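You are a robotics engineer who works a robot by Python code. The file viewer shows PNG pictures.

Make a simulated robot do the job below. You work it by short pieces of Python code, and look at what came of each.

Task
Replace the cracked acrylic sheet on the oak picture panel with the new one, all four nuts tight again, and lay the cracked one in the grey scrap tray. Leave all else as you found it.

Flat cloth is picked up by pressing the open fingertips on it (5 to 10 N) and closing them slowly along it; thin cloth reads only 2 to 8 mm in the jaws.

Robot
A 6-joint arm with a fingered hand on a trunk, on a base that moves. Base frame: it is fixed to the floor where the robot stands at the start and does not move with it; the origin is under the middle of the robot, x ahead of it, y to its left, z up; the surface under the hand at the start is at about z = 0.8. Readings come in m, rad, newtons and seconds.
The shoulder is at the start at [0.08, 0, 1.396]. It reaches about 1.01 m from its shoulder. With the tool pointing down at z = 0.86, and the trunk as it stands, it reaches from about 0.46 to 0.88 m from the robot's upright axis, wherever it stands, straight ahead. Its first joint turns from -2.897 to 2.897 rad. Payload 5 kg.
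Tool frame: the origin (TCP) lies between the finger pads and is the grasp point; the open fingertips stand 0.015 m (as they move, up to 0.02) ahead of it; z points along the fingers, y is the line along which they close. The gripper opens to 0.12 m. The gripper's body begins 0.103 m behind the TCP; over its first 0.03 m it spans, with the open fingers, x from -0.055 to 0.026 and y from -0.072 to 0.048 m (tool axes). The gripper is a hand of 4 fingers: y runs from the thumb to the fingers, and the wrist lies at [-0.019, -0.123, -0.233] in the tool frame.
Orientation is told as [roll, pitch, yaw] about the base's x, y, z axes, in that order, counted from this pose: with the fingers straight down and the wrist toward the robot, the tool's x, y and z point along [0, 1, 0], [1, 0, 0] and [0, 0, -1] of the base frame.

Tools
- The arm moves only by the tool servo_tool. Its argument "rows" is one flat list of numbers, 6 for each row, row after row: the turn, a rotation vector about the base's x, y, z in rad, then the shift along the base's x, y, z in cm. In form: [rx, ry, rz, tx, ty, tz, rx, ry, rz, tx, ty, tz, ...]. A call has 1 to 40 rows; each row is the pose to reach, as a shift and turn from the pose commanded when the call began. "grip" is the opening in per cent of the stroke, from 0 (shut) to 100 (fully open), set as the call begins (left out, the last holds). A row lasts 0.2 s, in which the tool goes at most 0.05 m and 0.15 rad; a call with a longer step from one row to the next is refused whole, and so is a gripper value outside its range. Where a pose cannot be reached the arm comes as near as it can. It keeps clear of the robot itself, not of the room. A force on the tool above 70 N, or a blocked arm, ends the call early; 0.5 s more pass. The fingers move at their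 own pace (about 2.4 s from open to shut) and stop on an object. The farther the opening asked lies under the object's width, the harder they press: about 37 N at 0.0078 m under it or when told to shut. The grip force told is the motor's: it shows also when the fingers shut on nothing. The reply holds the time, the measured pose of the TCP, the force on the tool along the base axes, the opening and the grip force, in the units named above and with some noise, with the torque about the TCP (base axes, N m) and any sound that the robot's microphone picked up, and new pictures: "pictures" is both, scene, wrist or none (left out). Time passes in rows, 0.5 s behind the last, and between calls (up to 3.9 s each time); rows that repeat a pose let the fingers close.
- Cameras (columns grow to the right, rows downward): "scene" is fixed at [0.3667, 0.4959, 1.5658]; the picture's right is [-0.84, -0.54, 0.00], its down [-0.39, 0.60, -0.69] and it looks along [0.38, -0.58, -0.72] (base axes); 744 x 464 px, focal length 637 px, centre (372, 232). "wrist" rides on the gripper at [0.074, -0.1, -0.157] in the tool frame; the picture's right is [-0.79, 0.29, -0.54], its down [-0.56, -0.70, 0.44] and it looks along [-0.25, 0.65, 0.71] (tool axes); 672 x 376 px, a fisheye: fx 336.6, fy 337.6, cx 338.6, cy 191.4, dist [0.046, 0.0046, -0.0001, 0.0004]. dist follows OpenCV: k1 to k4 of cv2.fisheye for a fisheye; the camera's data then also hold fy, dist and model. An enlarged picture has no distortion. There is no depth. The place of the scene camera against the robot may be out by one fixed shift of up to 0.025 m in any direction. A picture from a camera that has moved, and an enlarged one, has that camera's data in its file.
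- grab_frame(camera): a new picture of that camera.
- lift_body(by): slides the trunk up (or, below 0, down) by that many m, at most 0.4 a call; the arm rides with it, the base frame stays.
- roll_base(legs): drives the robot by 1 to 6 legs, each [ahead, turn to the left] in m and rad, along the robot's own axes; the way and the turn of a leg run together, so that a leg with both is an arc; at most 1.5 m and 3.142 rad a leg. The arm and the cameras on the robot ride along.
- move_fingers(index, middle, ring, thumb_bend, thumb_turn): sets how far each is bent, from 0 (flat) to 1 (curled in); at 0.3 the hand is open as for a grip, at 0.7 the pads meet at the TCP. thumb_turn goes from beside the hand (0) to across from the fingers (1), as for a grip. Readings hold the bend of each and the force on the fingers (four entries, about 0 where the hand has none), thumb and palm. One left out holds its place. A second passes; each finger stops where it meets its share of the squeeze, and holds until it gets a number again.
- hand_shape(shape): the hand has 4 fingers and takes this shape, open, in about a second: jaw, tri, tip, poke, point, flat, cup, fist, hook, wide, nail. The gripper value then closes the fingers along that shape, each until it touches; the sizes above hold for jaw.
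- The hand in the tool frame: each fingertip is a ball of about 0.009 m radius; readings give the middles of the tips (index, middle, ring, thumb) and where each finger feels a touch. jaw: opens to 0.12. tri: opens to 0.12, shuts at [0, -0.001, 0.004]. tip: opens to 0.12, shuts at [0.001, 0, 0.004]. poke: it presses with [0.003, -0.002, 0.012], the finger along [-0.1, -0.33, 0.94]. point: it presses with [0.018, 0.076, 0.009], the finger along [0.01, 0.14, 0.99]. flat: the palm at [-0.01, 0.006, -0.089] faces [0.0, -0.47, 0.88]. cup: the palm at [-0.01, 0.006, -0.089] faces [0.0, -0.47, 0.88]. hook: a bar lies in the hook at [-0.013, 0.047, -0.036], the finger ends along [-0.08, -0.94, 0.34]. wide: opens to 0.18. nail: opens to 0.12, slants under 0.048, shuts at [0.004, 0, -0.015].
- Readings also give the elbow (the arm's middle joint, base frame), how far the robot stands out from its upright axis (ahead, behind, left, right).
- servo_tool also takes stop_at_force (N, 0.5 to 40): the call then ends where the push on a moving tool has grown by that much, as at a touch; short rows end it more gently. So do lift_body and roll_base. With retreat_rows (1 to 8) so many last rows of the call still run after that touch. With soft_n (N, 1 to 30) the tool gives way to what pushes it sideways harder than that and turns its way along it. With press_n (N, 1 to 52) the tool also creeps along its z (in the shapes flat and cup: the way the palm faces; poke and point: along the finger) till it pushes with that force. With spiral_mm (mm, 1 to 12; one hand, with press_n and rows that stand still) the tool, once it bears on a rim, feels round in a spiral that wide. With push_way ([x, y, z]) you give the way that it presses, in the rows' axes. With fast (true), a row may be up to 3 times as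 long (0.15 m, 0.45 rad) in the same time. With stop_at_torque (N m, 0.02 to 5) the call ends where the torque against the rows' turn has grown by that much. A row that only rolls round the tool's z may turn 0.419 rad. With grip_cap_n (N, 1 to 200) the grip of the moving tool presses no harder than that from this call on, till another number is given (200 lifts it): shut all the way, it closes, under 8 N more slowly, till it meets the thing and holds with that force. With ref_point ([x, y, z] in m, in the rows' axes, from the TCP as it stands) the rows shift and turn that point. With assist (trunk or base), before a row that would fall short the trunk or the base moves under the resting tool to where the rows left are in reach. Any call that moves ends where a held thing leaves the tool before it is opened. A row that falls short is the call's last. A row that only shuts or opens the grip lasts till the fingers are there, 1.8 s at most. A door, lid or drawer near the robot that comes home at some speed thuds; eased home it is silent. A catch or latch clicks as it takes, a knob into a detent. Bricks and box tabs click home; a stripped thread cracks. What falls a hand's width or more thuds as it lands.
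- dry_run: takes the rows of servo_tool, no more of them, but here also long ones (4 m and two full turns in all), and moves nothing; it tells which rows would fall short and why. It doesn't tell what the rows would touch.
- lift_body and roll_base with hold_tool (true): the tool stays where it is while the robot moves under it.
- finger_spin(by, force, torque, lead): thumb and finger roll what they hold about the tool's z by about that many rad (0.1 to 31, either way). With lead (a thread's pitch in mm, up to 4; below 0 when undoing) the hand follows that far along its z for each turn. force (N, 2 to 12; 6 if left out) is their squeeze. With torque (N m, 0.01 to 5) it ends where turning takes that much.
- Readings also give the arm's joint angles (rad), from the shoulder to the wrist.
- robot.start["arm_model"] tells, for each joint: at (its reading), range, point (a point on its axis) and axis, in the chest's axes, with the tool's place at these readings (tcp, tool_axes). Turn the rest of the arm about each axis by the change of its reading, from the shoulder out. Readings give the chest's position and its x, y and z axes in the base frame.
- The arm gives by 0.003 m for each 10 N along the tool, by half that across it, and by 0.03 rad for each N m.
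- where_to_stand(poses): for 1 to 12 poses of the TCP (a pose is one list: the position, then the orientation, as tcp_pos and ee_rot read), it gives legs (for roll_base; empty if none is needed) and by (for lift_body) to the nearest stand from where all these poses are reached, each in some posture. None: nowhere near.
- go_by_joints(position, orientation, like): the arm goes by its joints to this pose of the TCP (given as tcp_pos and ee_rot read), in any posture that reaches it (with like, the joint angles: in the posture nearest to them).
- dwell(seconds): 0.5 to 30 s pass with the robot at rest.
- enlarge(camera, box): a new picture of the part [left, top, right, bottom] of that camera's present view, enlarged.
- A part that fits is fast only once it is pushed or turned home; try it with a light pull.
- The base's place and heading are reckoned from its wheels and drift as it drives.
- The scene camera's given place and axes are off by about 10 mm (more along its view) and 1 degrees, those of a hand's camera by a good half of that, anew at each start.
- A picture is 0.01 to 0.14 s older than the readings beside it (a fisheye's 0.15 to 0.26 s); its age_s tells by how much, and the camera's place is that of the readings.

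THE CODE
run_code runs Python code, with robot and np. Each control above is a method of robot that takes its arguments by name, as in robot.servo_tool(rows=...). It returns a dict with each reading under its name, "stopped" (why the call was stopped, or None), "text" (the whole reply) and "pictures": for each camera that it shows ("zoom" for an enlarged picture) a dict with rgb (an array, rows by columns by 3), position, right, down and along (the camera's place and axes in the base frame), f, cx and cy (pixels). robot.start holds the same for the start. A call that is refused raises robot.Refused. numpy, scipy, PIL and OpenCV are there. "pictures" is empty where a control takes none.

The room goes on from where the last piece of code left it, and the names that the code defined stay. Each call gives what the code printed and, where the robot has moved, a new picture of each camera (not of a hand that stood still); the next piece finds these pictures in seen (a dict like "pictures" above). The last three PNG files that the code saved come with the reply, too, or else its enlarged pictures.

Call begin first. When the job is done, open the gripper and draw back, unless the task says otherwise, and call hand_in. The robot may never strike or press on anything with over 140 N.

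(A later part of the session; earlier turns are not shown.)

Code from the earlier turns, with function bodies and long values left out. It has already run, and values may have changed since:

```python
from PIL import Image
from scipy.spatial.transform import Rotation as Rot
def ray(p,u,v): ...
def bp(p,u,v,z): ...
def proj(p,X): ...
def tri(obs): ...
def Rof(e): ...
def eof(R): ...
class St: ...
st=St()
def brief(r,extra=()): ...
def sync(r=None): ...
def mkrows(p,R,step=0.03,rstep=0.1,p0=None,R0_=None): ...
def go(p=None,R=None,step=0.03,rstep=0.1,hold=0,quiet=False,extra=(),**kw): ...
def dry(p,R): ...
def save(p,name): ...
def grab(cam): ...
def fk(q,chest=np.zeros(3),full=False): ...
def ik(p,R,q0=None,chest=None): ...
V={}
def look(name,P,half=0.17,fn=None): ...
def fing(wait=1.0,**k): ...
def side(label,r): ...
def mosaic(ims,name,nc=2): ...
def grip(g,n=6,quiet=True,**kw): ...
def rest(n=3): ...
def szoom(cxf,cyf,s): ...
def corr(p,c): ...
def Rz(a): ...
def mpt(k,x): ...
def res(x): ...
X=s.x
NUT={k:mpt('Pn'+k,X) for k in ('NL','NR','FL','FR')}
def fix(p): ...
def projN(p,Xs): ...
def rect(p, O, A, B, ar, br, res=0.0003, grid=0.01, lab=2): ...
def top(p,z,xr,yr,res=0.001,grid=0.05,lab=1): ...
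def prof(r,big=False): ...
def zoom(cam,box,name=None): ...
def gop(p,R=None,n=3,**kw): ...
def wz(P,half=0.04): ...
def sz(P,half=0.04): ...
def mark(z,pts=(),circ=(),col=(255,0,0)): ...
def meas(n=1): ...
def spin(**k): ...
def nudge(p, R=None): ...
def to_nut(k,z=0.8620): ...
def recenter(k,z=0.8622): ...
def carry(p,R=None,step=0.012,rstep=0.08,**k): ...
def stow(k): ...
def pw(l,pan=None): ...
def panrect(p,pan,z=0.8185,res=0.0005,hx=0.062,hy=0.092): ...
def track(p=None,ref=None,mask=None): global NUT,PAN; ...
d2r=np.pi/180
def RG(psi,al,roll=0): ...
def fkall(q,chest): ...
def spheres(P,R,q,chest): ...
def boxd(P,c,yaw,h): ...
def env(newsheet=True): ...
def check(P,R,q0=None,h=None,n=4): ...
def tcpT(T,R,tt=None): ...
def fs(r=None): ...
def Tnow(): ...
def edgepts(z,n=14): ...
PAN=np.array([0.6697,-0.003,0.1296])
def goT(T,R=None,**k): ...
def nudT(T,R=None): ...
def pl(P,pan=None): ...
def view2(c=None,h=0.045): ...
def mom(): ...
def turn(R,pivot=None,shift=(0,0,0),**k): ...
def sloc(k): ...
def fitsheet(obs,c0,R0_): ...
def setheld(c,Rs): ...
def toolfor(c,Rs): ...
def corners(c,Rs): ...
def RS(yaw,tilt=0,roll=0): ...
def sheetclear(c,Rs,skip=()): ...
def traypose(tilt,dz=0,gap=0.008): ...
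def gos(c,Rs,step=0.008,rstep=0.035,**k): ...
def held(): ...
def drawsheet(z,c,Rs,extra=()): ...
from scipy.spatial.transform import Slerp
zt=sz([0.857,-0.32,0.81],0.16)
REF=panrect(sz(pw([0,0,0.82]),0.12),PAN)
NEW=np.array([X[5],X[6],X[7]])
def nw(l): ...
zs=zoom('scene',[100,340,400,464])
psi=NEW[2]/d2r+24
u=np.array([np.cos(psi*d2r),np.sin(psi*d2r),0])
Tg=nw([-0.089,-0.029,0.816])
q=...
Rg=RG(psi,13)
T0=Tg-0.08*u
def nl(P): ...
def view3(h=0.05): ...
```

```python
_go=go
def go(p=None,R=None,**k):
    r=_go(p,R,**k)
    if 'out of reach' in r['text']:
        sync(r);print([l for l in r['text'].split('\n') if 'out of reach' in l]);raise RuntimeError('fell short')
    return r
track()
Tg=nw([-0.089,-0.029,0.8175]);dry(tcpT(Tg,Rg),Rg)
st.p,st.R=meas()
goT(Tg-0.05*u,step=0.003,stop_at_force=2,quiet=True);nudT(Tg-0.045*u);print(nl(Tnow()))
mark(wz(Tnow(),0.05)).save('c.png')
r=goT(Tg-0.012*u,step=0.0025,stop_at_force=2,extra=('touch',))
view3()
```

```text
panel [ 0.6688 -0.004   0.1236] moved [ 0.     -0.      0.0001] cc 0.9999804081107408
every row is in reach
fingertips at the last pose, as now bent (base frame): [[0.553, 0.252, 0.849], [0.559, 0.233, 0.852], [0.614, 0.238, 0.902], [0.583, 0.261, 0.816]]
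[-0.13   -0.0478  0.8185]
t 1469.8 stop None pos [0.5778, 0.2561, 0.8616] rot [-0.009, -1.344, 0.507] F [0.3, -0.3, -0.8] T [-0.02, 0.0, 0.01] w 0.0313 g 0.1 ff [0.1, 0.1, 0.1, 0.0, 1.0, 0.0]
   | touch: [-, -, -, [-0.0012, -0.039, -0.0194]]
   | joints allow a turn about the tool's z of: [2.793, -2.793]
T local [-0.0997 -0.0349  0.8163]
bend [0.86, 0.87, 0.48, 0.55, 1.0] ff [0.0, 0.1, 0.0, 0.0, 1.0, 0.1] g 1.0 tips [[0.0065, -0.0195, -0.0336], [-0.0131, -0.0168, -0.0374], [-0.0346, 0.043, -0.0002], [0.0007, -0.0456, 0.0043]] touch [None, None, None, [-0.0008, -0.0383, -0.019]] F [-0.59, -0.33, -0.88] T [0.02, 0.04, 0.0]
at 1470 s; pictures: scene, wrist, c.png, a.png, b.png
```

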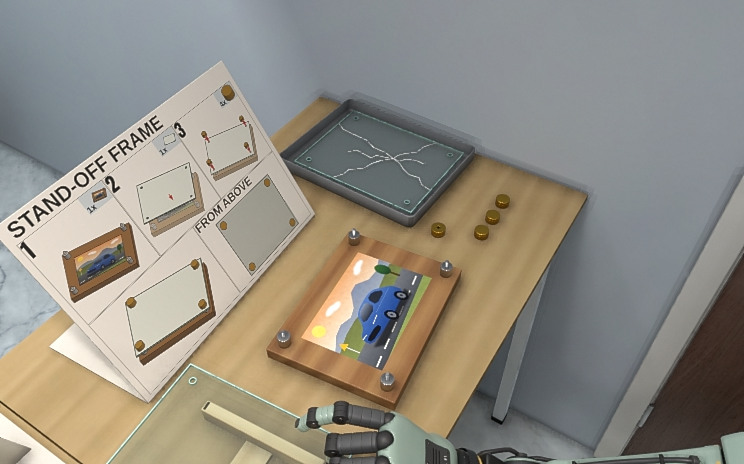

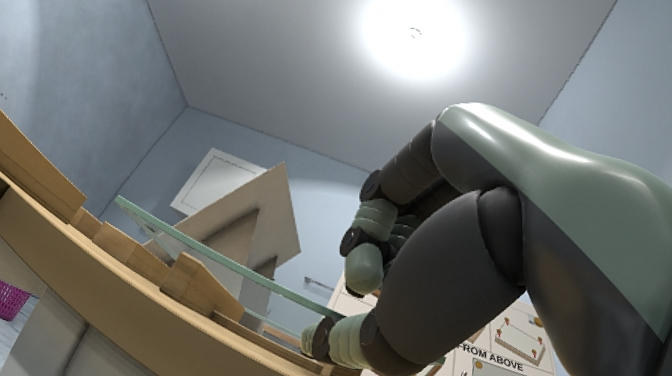

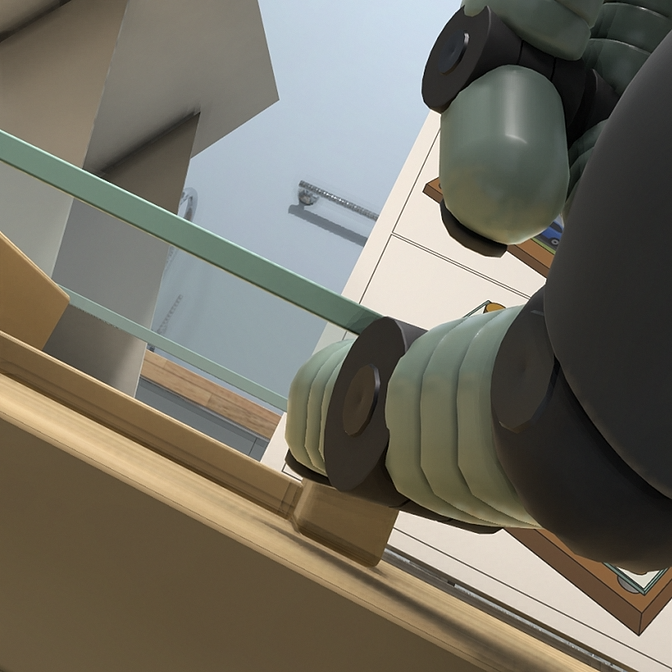

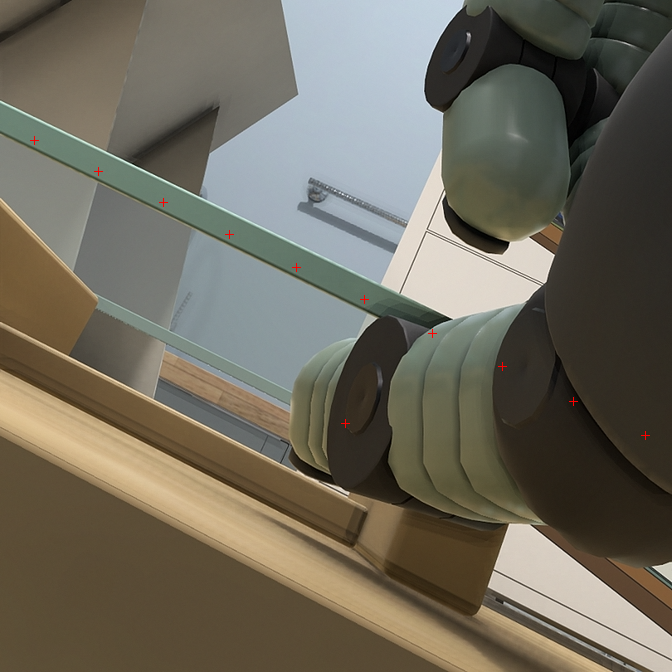

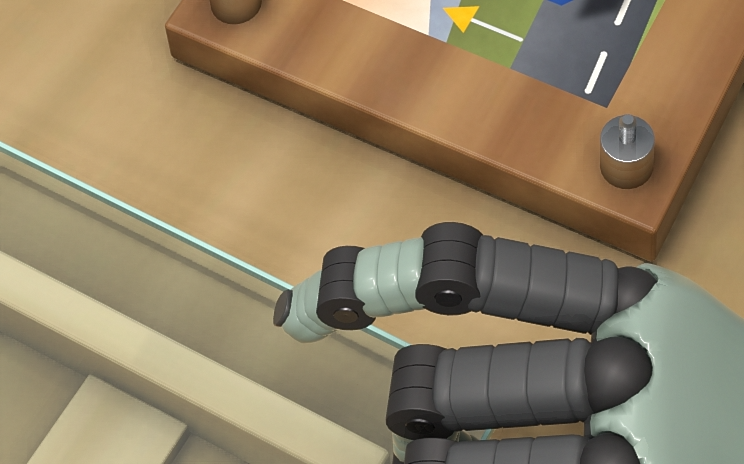

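```python
st.p,st.R=meas();go(st.p+[0,0,-0.003],step=0.002,quiet=True);print(nl(Tnow()));fs()
zs=zoom('scene',[100,340,400,464]);save(zs,'a.png')
zw=zoom('wrist',[90,150,390,376],'b.png')
rect(zs,[NEW[0],NEW[1],0.8328],Rz(NEW[2])[:,1],Rz(NEW[2])[:,0],(0.05,-0.13),(0.18,-0.15),0.0004,0.01,2).save('c.png')
```

```text
[-0.1008 -0.0348  0.8159]
bend [0.86, 0.87, 0.48, 0.55, 1.0] ff [0.1, 0.1, 0.0, 0.1, 0.0, 0.0] g 0.1 tips [[0.0065, -0.0195, -0.0336], [-0.0131, -0.0168, -0.0374], [-0.0346, 0.043, -0.0002], [-0.0002, -0.0442, 0.003]] touch None F [-0.18, 0.19, 0.22] T [-0.02, 0.0, 0.0]
at 1472 s; pictures: scene, wrist, a.png, b.png, c.png
```

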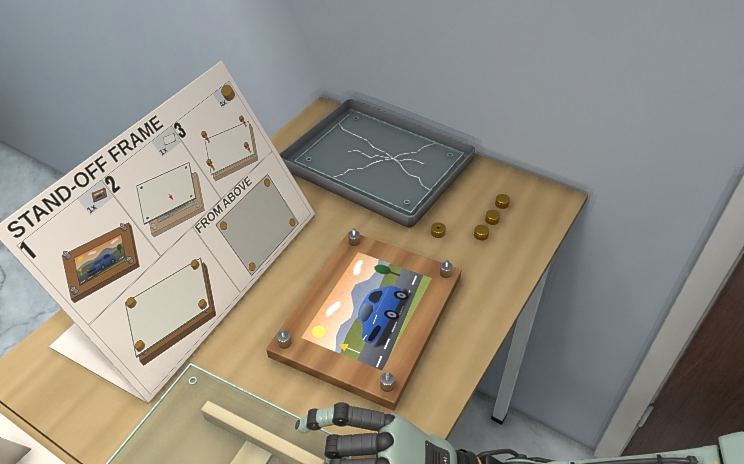

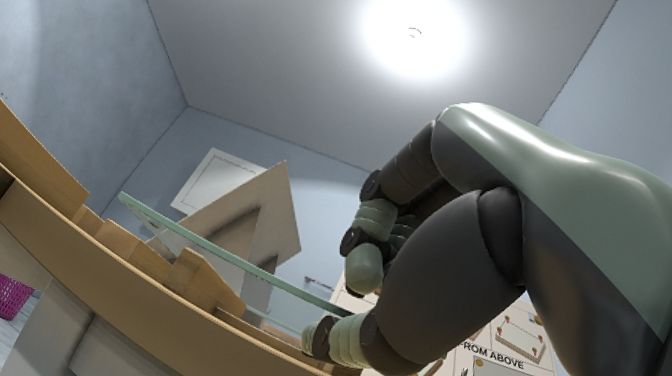

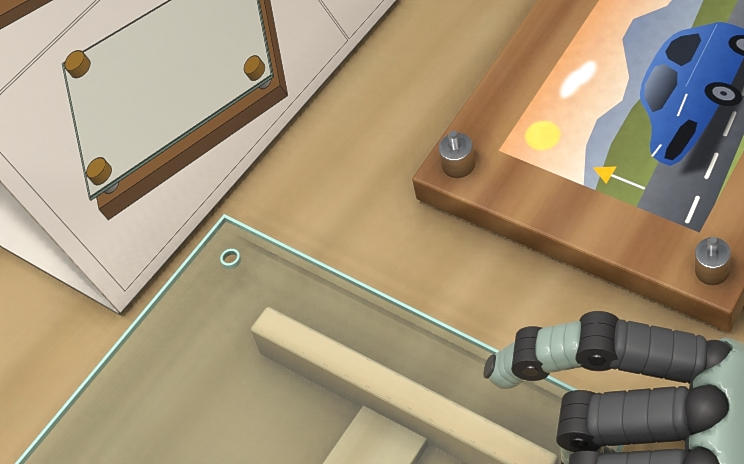

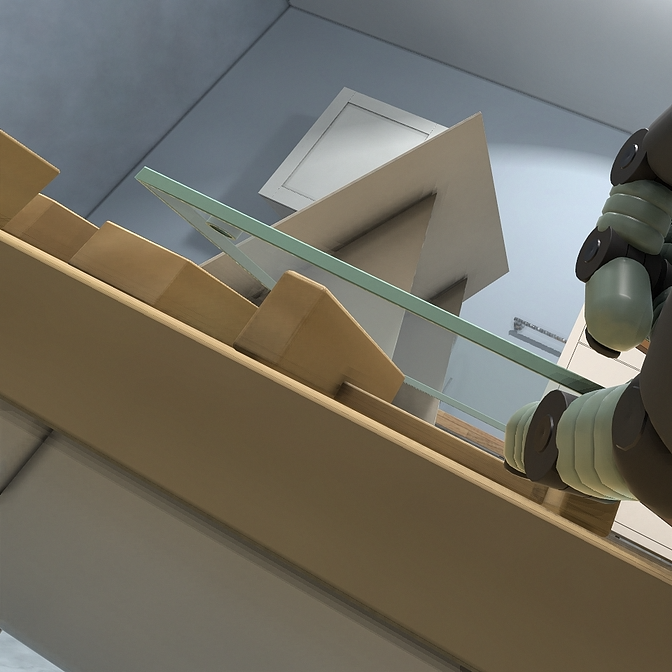

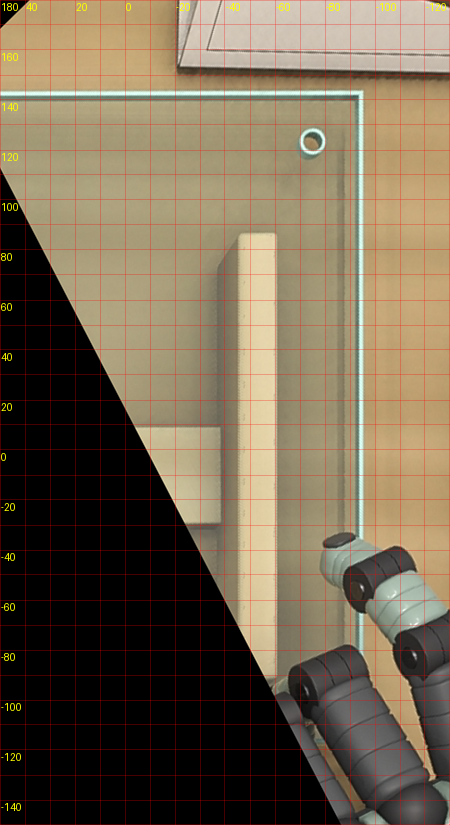

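```python
NEW[:2]=nw([0.0135,0.005,0])[:2]
Tg=nw([-0.089,-0.027,0.8148]);check(tcpT(Tg,Rg),Rg)
st.p,st.R=meas()
goT(Tg-0.02*u,step=0.0025,stop_at_force=1.5,quiet=True);print(nl(Tnow()));fs()
r=goT(Tg,step=0.0025,stop_at_force=1.5,extra=('touch',))
view3()
```

```text
q [-0.41  0.06  0.    0.97 -0.11  0.96  0.11] err 0.0000 margin 0.94 [(-7, 'thIP', 'rest'), (-1, 'flange', 'table'), (9, 'j6', 'table'), (13, 'heel', 'table')]
[-0.1067 -0.0352  0.8149]
bend [0.86, 0.87, 0.48, 0.55, 1.0] ff [0.0, 0.0, 0.0, 0.0, 0.0, 0.0] g 0.1 tips [[0.0065, -0.0195, -0.0336], [-0.0131, -0.0168, -0.0374], [-0.0346, 0.043, -0.0002], [-0.0002, -0.0442, 0.003]] touch None F [-0.15, 0.03, -0.12] T [-0.02, 0.01, 0.0]
t 1477.0 stop None pos [0.6017, 0.2731, 0.8583] rot [0.032, -1.343, 0.478] F [-0.7, 0.0, -0.2] T [0.03, -0.03, 0.02] w 0.031 g 0.3 ff [0.1, 0.0, 0.1, 0.0, 0.8, 0.1]
   | touch: [-, -, -, [0.0012, -0.0386, -0.038]]
   | joints allow a turn about the tool's z of: [2.793, -2.793]
T local [-0.0888 -0.0261  0.8145]
bend [0.86, 0.87, 0.48, 0.55, 1.0] ff [0.0, 0.0, 0.1, 0.1, 0.9, 0.1] g 0.2 tips [[0.0065, -0.0195, -0.0336], [-0.0131, -0.0168, -0.0374], [-0.0346, 0.043, -0.0002], [-0.0002, -0.0442, 0.003]] touch [None, None, None, [0.0013, -0.0386, -0.0387]] F [-0.51, -0.28, -1.1] T [0.01, -0.03, 0.01]
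at 1478 s; pictures: scene, wrist, a.png, b.png
```

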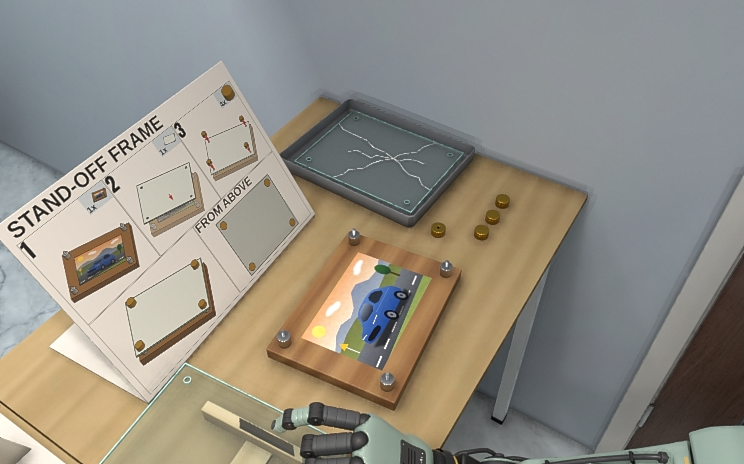

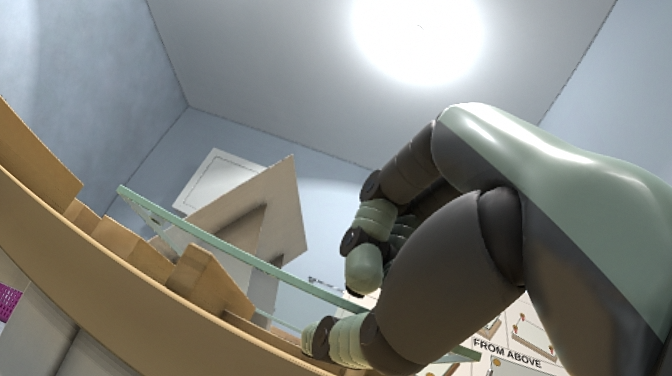

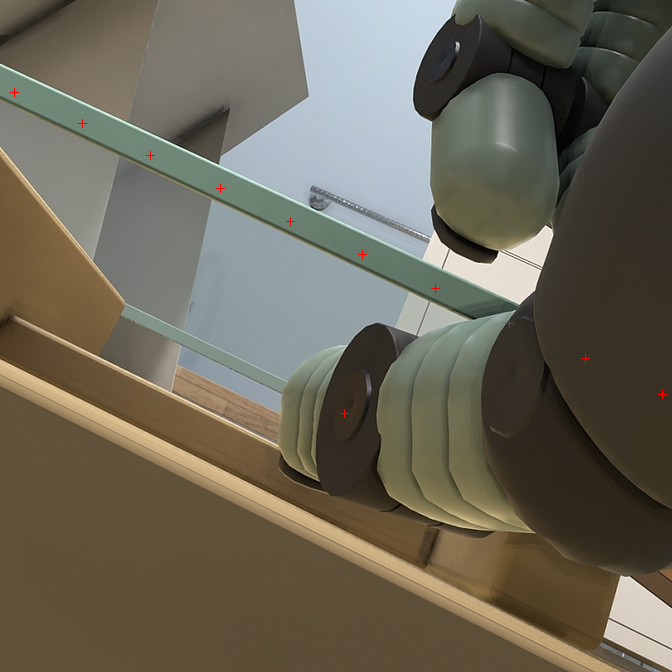

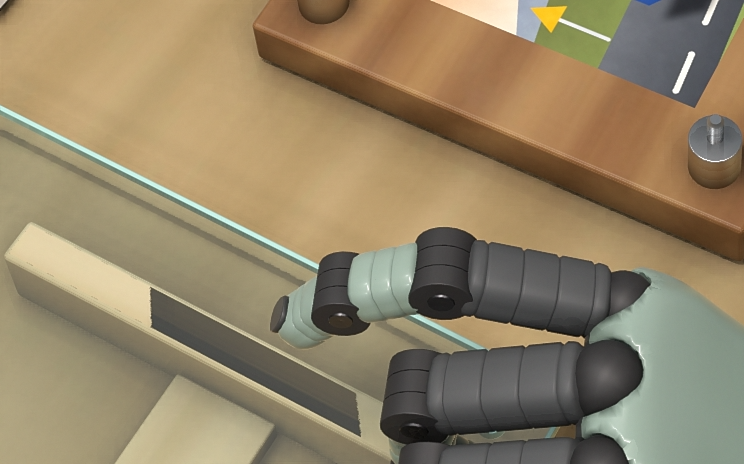

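```python
fs(fing(index=0.845,middle=0.855,wait=1))
st.p,st.R=meas()
go(st.p+[0,0,0.022],step=0.0025,stop_at_force=3,quiet=True);meas();fs()
mark(wz(Tnow(),0.05)).save('c.png')
fs(fing(thumb_bend=0.65,wait=0))
for i in range(3): fs(robot.dwell(seconds=0.8))
mom();view3()
```

```text
bend [0.84, 0.85, 0.48, 0.55, 1.0] ff [0.0, 0.1, 0.1, 0.0, 0.8, 0.0] g 0.5 tips [[0.0072, -0.0184, -0.028], [-0.0132, -0.0158, -0.0337], [-0.0346, 0.043, -0.0002], [-0.0002, -0.0442, 0.003]] touch [None, None, None, [0.0006, -0.039, -0.0383]] F [-0.14, 0.01, -0.65] T [-0.02, -0.04, 0.0]
bend [0.84, 0.85, 0.48, 0.55, 1.0] ff [0.0, 0.0, 0.1, 0.0, 0.8, 0.0] g 0.2 tips [[0.0072, -0.0184, -0.028], [-0.0132, -0.0158, -0.0337], [-0.0346, 0.043, -0.0002], [-0.0002, -0.0442, 0.003]] touch [None, None, None, [0.0003, -0.0391, -0.035]] F [0.13, -0.21, -0.43] T [0.01, -0.05, 0.01]
bend [0.84, 0.85, 0.48, 0.59, 1.0] ff [12.1, 3.4, 0.0, 0.0, 17.4, 0.0] g 16.3 tips [[0.0077, -0.0187, -0.0275], [-0.012, -0.0158, -0.0328], [-0.0346, 0.043, -0.0002], [0.0008, -0.036, 0.006]] touch [[0.0104, -0.0268, -0.0216], [-0.0164, -0.0267, -0.031], None, [0.002, -0.0303, -0.0245]] F [-0.23, -0.18, -0.03] T [-0.02, 0.13, -0.03]
bend [0.84, 0.86, 0.48, 0.59, 1.0] ff [11.5, 2.1, 0.0, 0.0, 15.6, 0.0] g 14.3 tips [[0.0068, -0.0191, -0.0279], [-0.0119, -0.0169, -0.0341], [-0.0346, 0.043, -0.0002], [0.0008, -0.036, 0.006]] touch [[0.0091, -0.0274, -0.0219], [-0.0175, -0.0264, -0.0321], None, [0.003, -0.0306, -0.0246]] F [0.17, 0.46, 0.18] T [-0.03, 0.13, 0.01]
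bend [0.84, 0.85, 0.48, 0.69, 1.0] ff [5.5, 3.0, 0.0, 0.0, 10.5, 0.1] g 9.5 tips [[0.0065, -0.0173, -0.0276], [-0.0119, -0.0144, -0.0327], [-0.0346, 0.043, -0.0002], [0.0007, -0.0338, 0.0059]] touch [[0.0108, -0.0249, -0.0223], [-0.0066, -0.0249, -0.0321], None, [0.0028, -0.0256, 0.0048]] F [0.07, -0.2, 0.13] T [-0.05, 0.14, 0.0]
bend [0.83, 0.85, 0.48, 0.69, 0.99] ff [7.2, 2.0, 0.0, 0.0, 11.1, 0.0] g 9.6 tips [[0.0064, -0.0173, -0.0257], [-0.0119, -0.0144, -0.0327], [-0.0346, 0.043, -0.0002], [0.0022, -0.0338, 0.0065]] touch [[0.0121, -0.0237, -0.0197], [-0.0175, -0.0262, -0.0303], None, [0.0021, -0.0257, 0.005]] F [0.5, 0.2, 0.15] T [-0.03, 0.17, -0.07]
F [-0.09  0.05  0.27] F(u,l,z) [-0.05  0.08  0.27] Tk(u,l,z) [ 0.026  0.177 -0.007] ff [10.7, 3.2, 0.1, 0.0, 15.9, 0.1] touch [[0.0109, -0.027, -0.0241], [-0.0154, -0.0269, -0.0313], None, [0.0023, -0.0283, 0.0038]]
T local [-0.0857 -0.0226  0.8438]
bend [0.84, 0.85, 0.48, 0.69, 1.0] ff [10.6, 3.1, 0.0, 0.0, 15.9, 0.1] g 15.0 tips [[0.0078, -0.0186, -0.0287], [-0.0109, -0.0159, -0.0331], [-0.0346, 0.043, -0.0002], [0.0023, -0.0358, 0.0062]] touch [[0.0108, -0.0276, -0.024], [-0.0156, -0.0274, -0.0305], None, [0.0019, -0.0286, 0.004]] F [-0.24, -0.25, -0.29] T [-0.05, 0.19, -0.01]
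at 1489 s; pictures: scene, wrist, c.png, a.png, b.png
```

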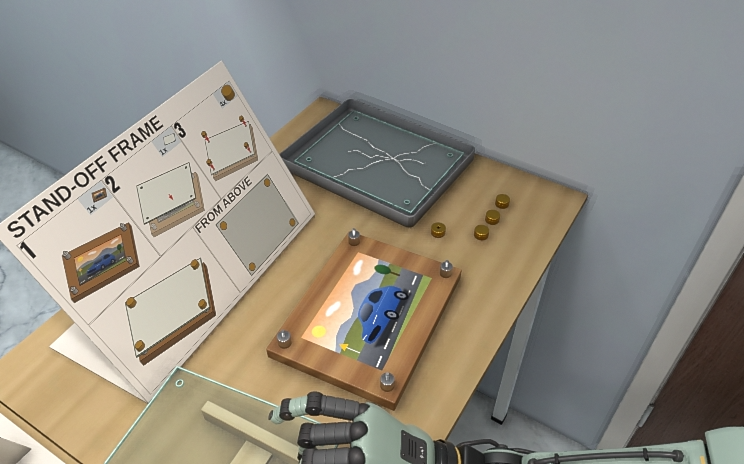

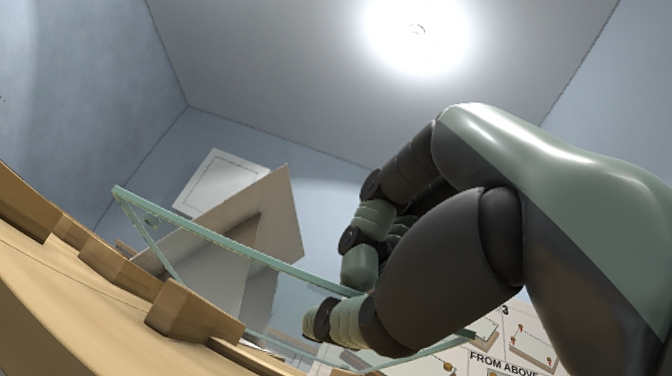

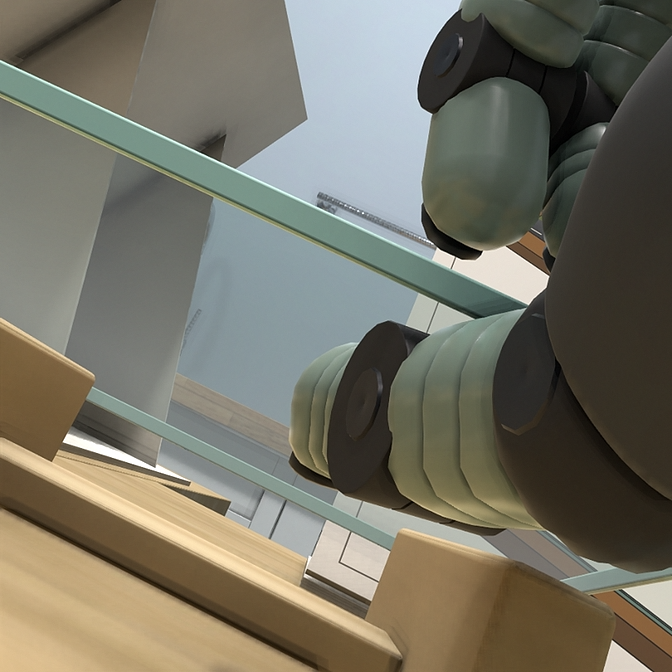

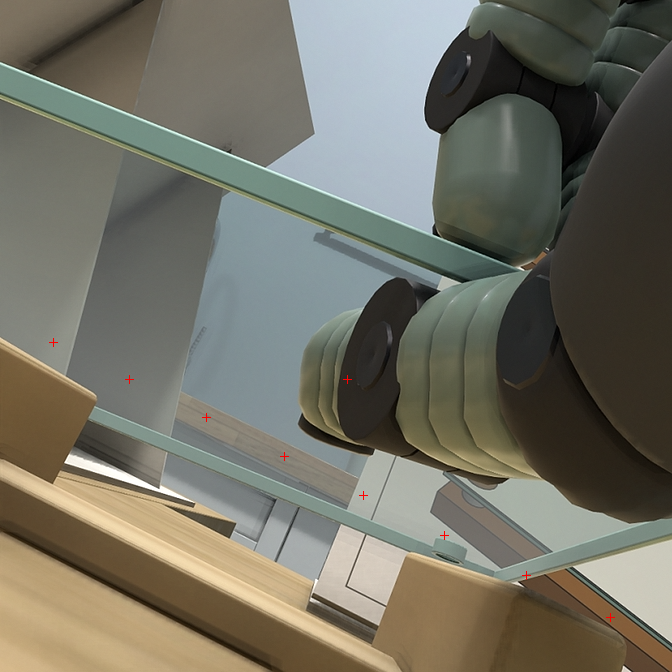

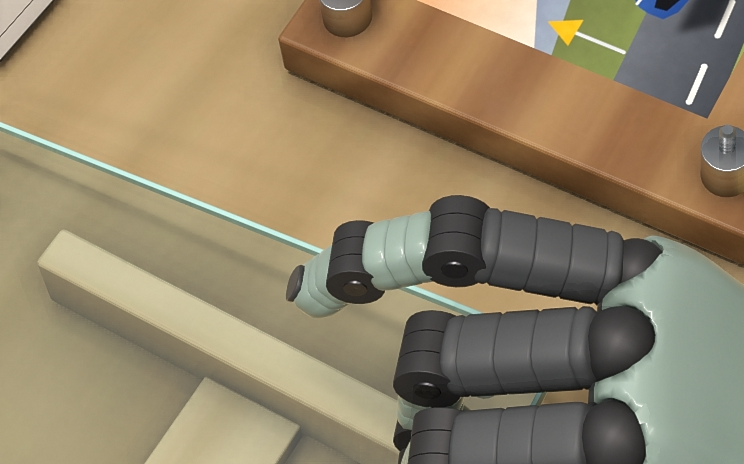

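```python
st.p,st.R=meas();print(st.last['text'])
go(st.p+[0,0,0.012]-0.004*u,step=0.002,stop_at_force=4,quiet=True);mom();fs()
zs=zoom('scene',[100,320,420,464]);save(zs,'a.png')
zw=zoom('wrist',[80,130,500,376],'b.png')
```

```text
t: 1489.9
tcp_pos: [0.6012, 0.2722, 0.88]
ee_rot: [0.031, -1.336, 0.476]
ft_force: [-0.2, -0.2, -0.4]
mean force: [-0.13, -0.14, 0.05]
wrist_torque: [-0.05, 0.16, 0.01]
width: 0.0244
grip_force: 15.2
shape: fingers
bend: [0.84, 0.85, 0.48, 0.69, 1.0]
finger forces: [10.7, 3.0, 0.0, 0.1, 15.8, 0.0]
fingertips: [[0.0078, -0.0186, -0.0287], [-0.0109, -0.0159, -0.0331], [-0.0346, 0.043, -0.0002], [0.0023, -0.0358, 0.0062]]
touch: [[0.0107, -0.0264, -0.0239], [-0.0156, -0.0269, -0.0305], -, [0.0025, -0.0288, 0.004]]
joint angles: [-0.405, 0.017, 0.0, 1.103, -0.12, 0.869, 0.127]
elbow: [0.1231, 0.02, 0.9984]
trunk travel left (down, up): [-0.683, 0.157]
robot x, y, heading: [-0.0015, 0.0043, -0.003]
stands out: [0.643, 0.296, 0.338, 0.338]
chest position: [0.0003, -0.0005, 1.4026]
chest axes: [[1.0, 0.0, -0.0002], [0.0, 1.0, -0.0001], [0.0002, 0.0001, 1.0]]
F [ 0.05 -0.11 -2.55] F(u,l,z) [-0.01 -0.12 -2.55] Tk(u,l,z) [0.004 0.287 0.013] ff [10.0, 3.0, 0.0, 0.1, 15.4, 0.0] touch [[0.0108, -0.0272, -0.0243], [-0.0153, -0.0265, -0.0309], None, [0.0021, -0.0272, 0.0043]]
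bend [0.84, 0.85, 0.48, 0.69, 1.0] ff [10.0, 3.0, 0.0, 0.1, 15.4, 0.0] g 13.7 tips [[0.0078, -0.0186, -0.0287], [-0.0109, -0.0159, -0.0331], [-0.0346, 0.043, -0.0002], [0.0023, -0.0358, 0.0062]] touch [[0.0108, -0.0272, -0.0243], [-0.0153, -0.0265, -0.0309], None, [0.0021, -0.0272, 0.0043]] F [0.16, -0.09, -2.69] T [-0.12, 0.2, 0.02]
at 1493 s; pictures: scene, wrist, a.png, b.png
```

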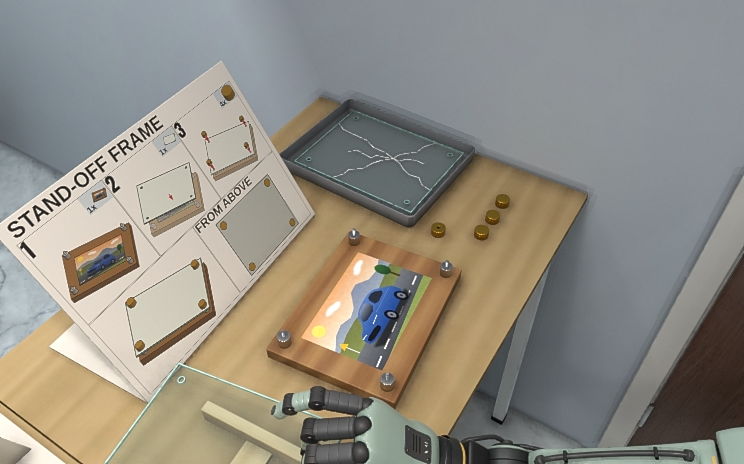

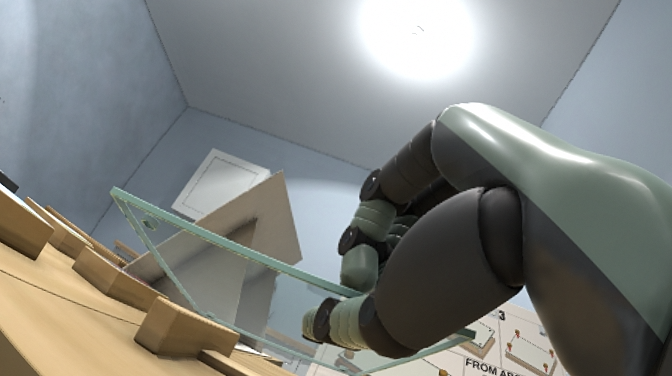

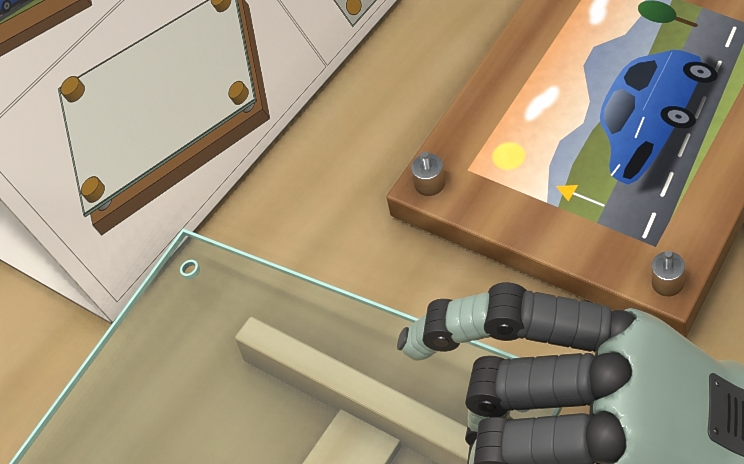

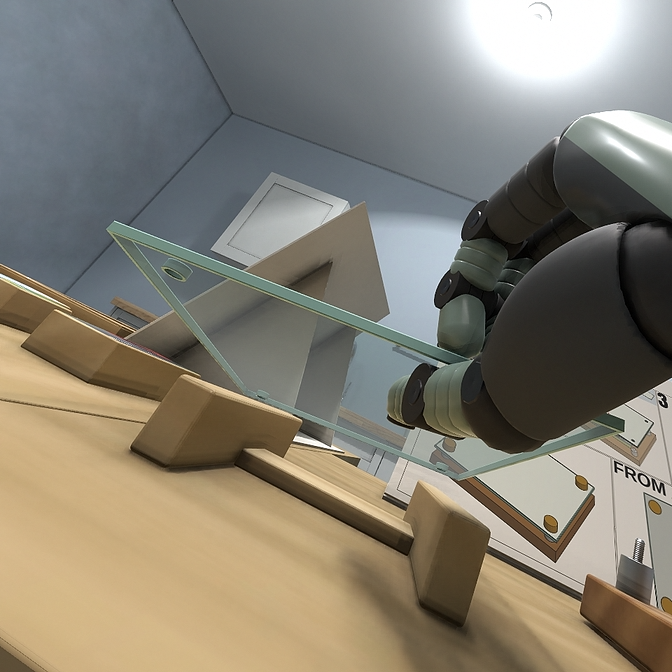

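```python
meas()
c,Rs=fitsheet([(zs,{'cNR':(184,231),'hNR':(189.5,268)}),(zw,{'mFL':(109,228),'hFL':(177,269),'hFR':(261,395),'mNR':(462,478),'mNL':(624,424)})],[0.69,0.31,0.85],RS(95));setheld(c,Rs);print(corners(c,Rs))
st.p,st.R=st.mP,st.mR
go(st.p+[-0.012,-0.003,0.03],step=0.003,stop_at_force=3,quiet=True);mom()
meas();c,Rs=held()
PY=PAN[2]/d2r
def panpose(tilt,dz=0,d=(0,0),dyaw=0):
    # right-hand holes over the right-hand studs, hole middle at post top + 2 mm + dz
    Rs=RS(PY+dyaw,0,tilt);h=pw([d[0],-0.11+d[1],0.8445+dz]);return h-Rs@[0,-0.11,0],Rs
WP=[([0.69,0.27,0.905],RS(85,0,11)),([0.69,0.18,0.91],RS(65,0,11)),([0.68,0.10,0.91],RS(45,0,11)),([0.675,0.04,0.905],RS(25,0,12)),panpose(14,0.03),panpose(14,0),panpose(17,0)]
q=st.last['joint angles']
for c_,R_ in WP:
    P_,Rt=toolfor(c_,R_);print(np.array(c_),sheetclear(c_,R_));q=check(P_,Rt,q)
def dryseq(poses):
    rows=[];p0,Ra=st.p,st.R;pp,RR=p0,Ra
    for P_,Rt in poses:
        for s_ in (0.34,0.67,1):
            P2=pp+(P_-pp)*s_;R2=Slerp([0,1],Rot.from_matrix([RR,Rt]))(s_).as_matrix()
            rows+=list(Rot.from_matrix(R2@Ra.T).as_rotvec())+list((P2-p0)*100)
        pp,RR=P_,Rt
    print(robot.dry_run(rows=[float(x) for x in rows])['text'])
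dryseq([toolfor(*w) for w in WP])
```

```text
sheet [0.6838 0.3096 0.852 ] [ 7.6532  4.5133 97.7787] rms 1.33
in hand [-0.0079 -0.0178  0.1022] normal [ 0.0312  0.9962 -0.0815] beta 4.6784292170350055 roll 1.7850657510411263
{'NL': array([0.5695, 0.1947, 0.8771]), 'NR': array([0.8251, 0.2269, 0.8426]), 'FL': array([0.5425, 0.3922, 0.8614]), 'FR': array([0.7981, 0.4244, 0.8269])}
F [ 0.21 -0.11 -2.32] F(u,l,z) [ 0.13 -0.2  -2.32] Tk(u,l,z) [ 0.016  0.308 -0.01 ] ff [10.0, 3.1, 0.0, 0.0, 15.4, 0.1] touch [[0.0106, -0.0266, -0.0242], [-0.0159, -0.0269, -0.0311], None, [0.0018, -0.0286, 0.0037]]
[0.69  0.27  0.905] [(30, 'card'), (55, 'postFL'), (60, 'rest')]
q [-0.54 -0.11  0.    1.48  0.47  0.65 -0.39] err 0.0000 margin 1.04 [(79, 'thIP', 'rest'), (91, 'thMCP', 'rest'), (92, 'j6', 'table'), (95, 'flange', 'table')]
[0.69 0.18 0.91] [(3, 'card'), (41, 'postFL'), (61, 'panel')]
q [-0.65 -0.1   0.    1.49  0.91  0.93 -0.89] err 0.0000 margin 1.05 [(89, 'thIP', 'rest'), (97, 'cam', 'table'), (101, 'thMCP', 'rest'), (104, 'j6', 'table')]
[0.68 0.1  0.91] [(18, 'card'), (47, 'postFL'), (61, 'panel')]
q [-0.71 -0.01  0.    1.39  1.1   1.28 -1.12] err 0.0000 margin 0.73 [(76, 'thIP', 'postNL'), (82, 'cam', 'table'), (92, 'thMCP', 'postNL'), (97, 'thIP', 'panel')]
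[0.675 0.04  0.905] [(35, 'postNR'), (38, 'postFR'), (47, 'card')]
q [-0.69  0.18  0.    1.16  1.2   1.59 -1.22] err 0.0000 margin 0.42 [(55, 'j5a', 'table'), (61, 'thIP', 'postNL'), (63, 'cam', 'rest'), (75, 'thMCP', 'postNL')]
[ 0.6692 -0.0073  0.9011] [(18, 'postNR'), (19, 'postFR'), (45, 'panel')]
q [-0.62  0.42  0.    0.83  1.3   1.84 -1.19] err 0.0000 margin 0.17 [(41, 'j5a', 'table'), (57, 'cam', 'rest'), (57, 'j5a', 'rest'), (63, 'thIP', 'postNL')]
[ 0.6692 -0.0073  0.8711] [(-3, 'postFR'), (-3, 'postNR'), (15, 'panel')]
q [-0.62  0.49  0.    0.6   1.35  1.88 -1.03] err 0.0000 margin 0.13 [(12, 'j5a', 'table'), (27, 'cam', 'rest'), (38, 'thIP', 'postNL'), (43, 'thMCP', 'postNL')]
[ 0.6694 -0.0088  0.8767] [(-3, 'postFR'), (-3, 'postNR'), (14, 'panel')]
q [-0.62  0.43  0.    0.79  1.36  1.83 -1.13] err 0.0000 margin 0.17 [(33, 'j5a', 'table'), (47, 'cam', 'rest'), (47, 'thIP', 'postNL'), (52, 'thMCP', 'postNL')]
every row is in reach
fingertips at the last pose, as now bent (base frame): [[0.621, 0.105, 0.923], [0.604, 0.099, 0.924], [0.601, 0.039, 0.964], [0.633, 0.08, 0.895]]
at 1499 s; pictures: scene, wrist
```

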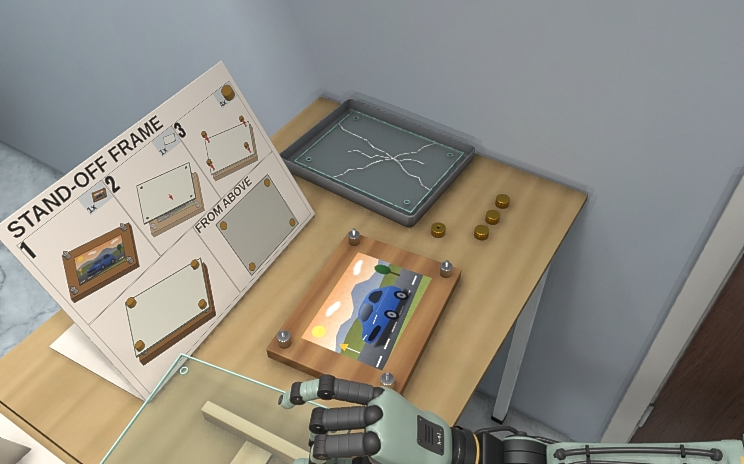

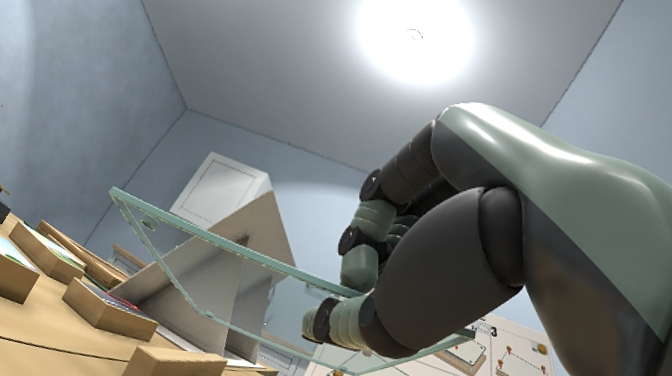

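```python
WP=[([0.68,0.27,0.905],RS(85,0,11)),([0.677,0.19,0.91],RS(66,0,11)),([0.675,0.10,0.91],RS(45,0,11)),([0.672,0.04,0.908],RS(25,0,13)),panpose(16,0.028)]
dryseq([toolfor(*w) for w in WP])
for c_,R_ in WP:
    r=gos(c_,R_,step=0.008,rstep=0.035,stop_at_force=4);print(r['joint angles'],r['finger forces'],r['ft_force'])
    if r['stopped']:break
mom();meas();c,Rs=held();print(corners(c,Rs))
z1=wz(c,0.16);z2=sz(c,0.14);drawsheet(z1,c,Rs).save('a.png');drawsheet(z2,c,Rs,[NUT[k]-[0,0,0.006] for k in NUT]).save('b.png')
```

```text
every row is in reach
fingertips at the last pose, as now bent (base frame): [[0.621, 0.106, 0.947], [0.603, 0.1, 0.948], [0.601, 0.042, 0.99], [0.633, 0.081, 0.919]]
[-0.55, -0.12, 0.0, 1.477, 0.466, 0.679, -0.391] [10.0, 2.9, 0.1, 0.0, 15.4, 0.0] [0.1, 0.0, -1.7]
[-0.675, -0.117, 0.0, 1.494, 0.909, 0.948, -0.888] [9.9, 2.9, 0.0, 0.1, 15.2, 0.1] [-0.1, 0.6, -2.8]
[-0.71, -0.017, 0.0, 1.389, 1.089, 1.286, -1.114] [10.1, 2.8, 0.1, 0.0, 15.2, 0.0] [0.5, 0.4, -3.2]
[-0.691, 0.173, 0.0, 1.189, 1.206, 1.581, -1.229] [10.1, 2.7, 0.0, 0.0, 14.9, 0.0] [0.0, -0.1, -2.2]
[-0.62, 0.403, 0.0, 0.881, 1.318, 1.822, -1.21] [10.3, 2.7, 0.0, 0.0, 15.3, 0.0] [0.0, 0.3, -2.1]
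F [-0.11  0.03 -2.63] F(u,l,z) [-0.08 -0.08 -2.63] Tk(u,l,z) [0.015 0.295 0.004] ff [10.2, 2.7, 0.0, 0.0, 15.2, 0.0] touch [[0.0083, -0.0266, -0.0241], [-0.0164, -0.027, -0.0315], None, [0.0012, -0.0277, 0.0045]]
{'NL': array([0.5547, 0.1032, 0.9354]), 'NR': array([ 0.5858, -0.1454,  0.8657]), 'FL': array([0.7531, 0.128 , 0.9356]), 'FR': array([ 0.7843, -0.1205,  0.8658])}
at 1513 s; pictures: scene, wrist, a.png, b.png
```

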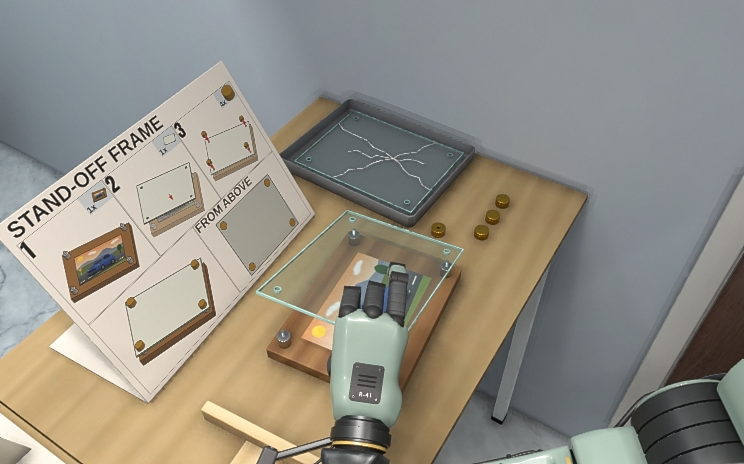

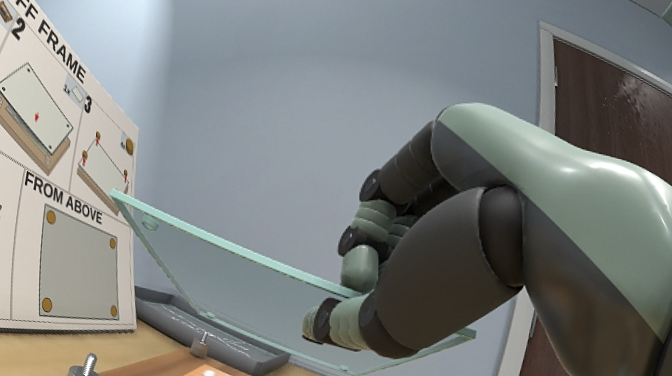

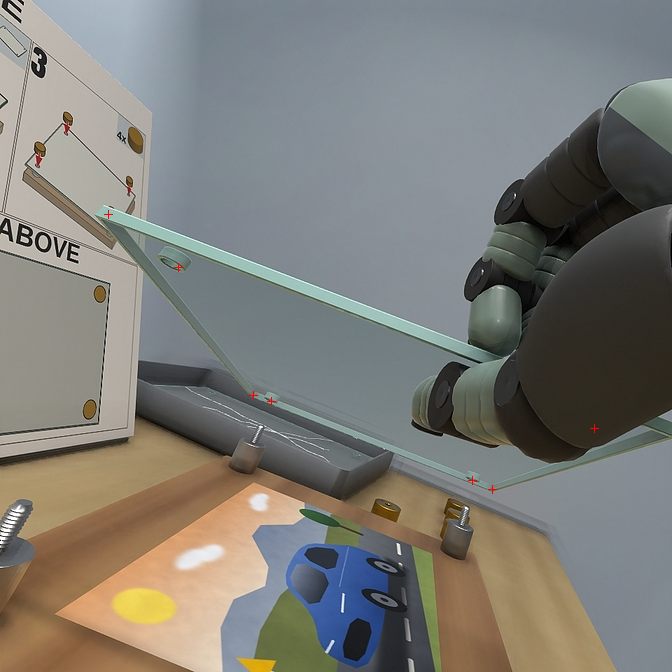

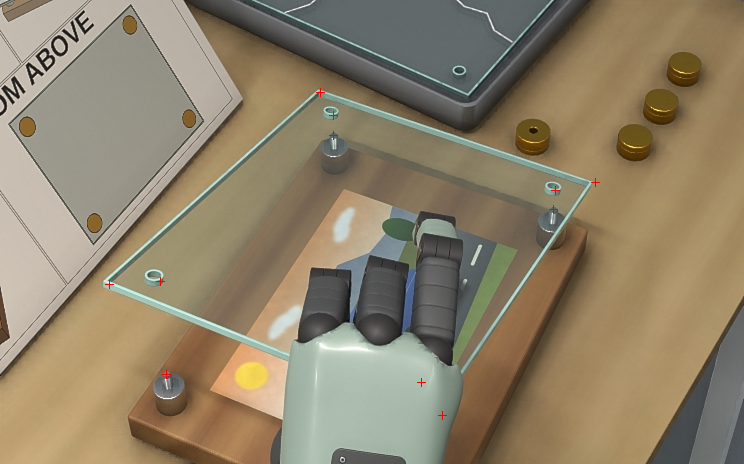

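```python
c,Rs=fitsheet([(z2,{'hFR':(331,112),'hNR':(553,187.5),'hFL':(154,276.5),'cFR':(320,91),'cNR':(592,182),'cFL':(104,281)}),(z1,{'mFL':(99,212),'hFL':(175,262),'hFR':(271,398),'hNR':(473,478),'mNR':(492,488)})],c,Rs);setheld(c,Rs)
st.p,st.R=st.mP,st.mR
gos(*panpose(16,0.016),step=0.003,rstep=0.02,stop_at_force=2);mom()
ZS={}
def holeviews(keys=('FR','NR'),z=0.855,half=0.022):
    meas();ims=[]
    for k in keys:
        P_=np.r_[NUT[k][:2],z];a=sz(P_,half);b=wz(P_,half);ZS[k]=(a,b)
        M=Image.new('RGB',(744+672,672));M.paste(mark(a),(0,0));M.paste(mark(b),(744,0));M.save({0:'a.png',1:'b.png',2:'c.png'}[keys.index(k)])
holeviews()
```

```text
sheet [ 0.672  -0.0081  0.9028] [15.5032  0.1177  6.6891] rms 0.56
in hand [-0.005  -0.0158  0.1022] normal [ 0.0322  0.9961 -0.082 ] beta 4.706156078315614 roll 1.8443942934204487
F [-0.17 -0.16 -2.27] F(u,l,z) [ 0.05 -0.23 -2.27] Tk(u,l,z) [0.017 0.31  0.002] ff [10.2, 2.8, 0.0, 0.0, 15.3, 0.0] touch [[0.0089, -0.0272, -0.0241], [-0.016, -0.0271, -0.0312], None, [0.002, -0.0277, 0.0034]]
at 1517 s; pictures: scene, wrist, a.png, b.png
```

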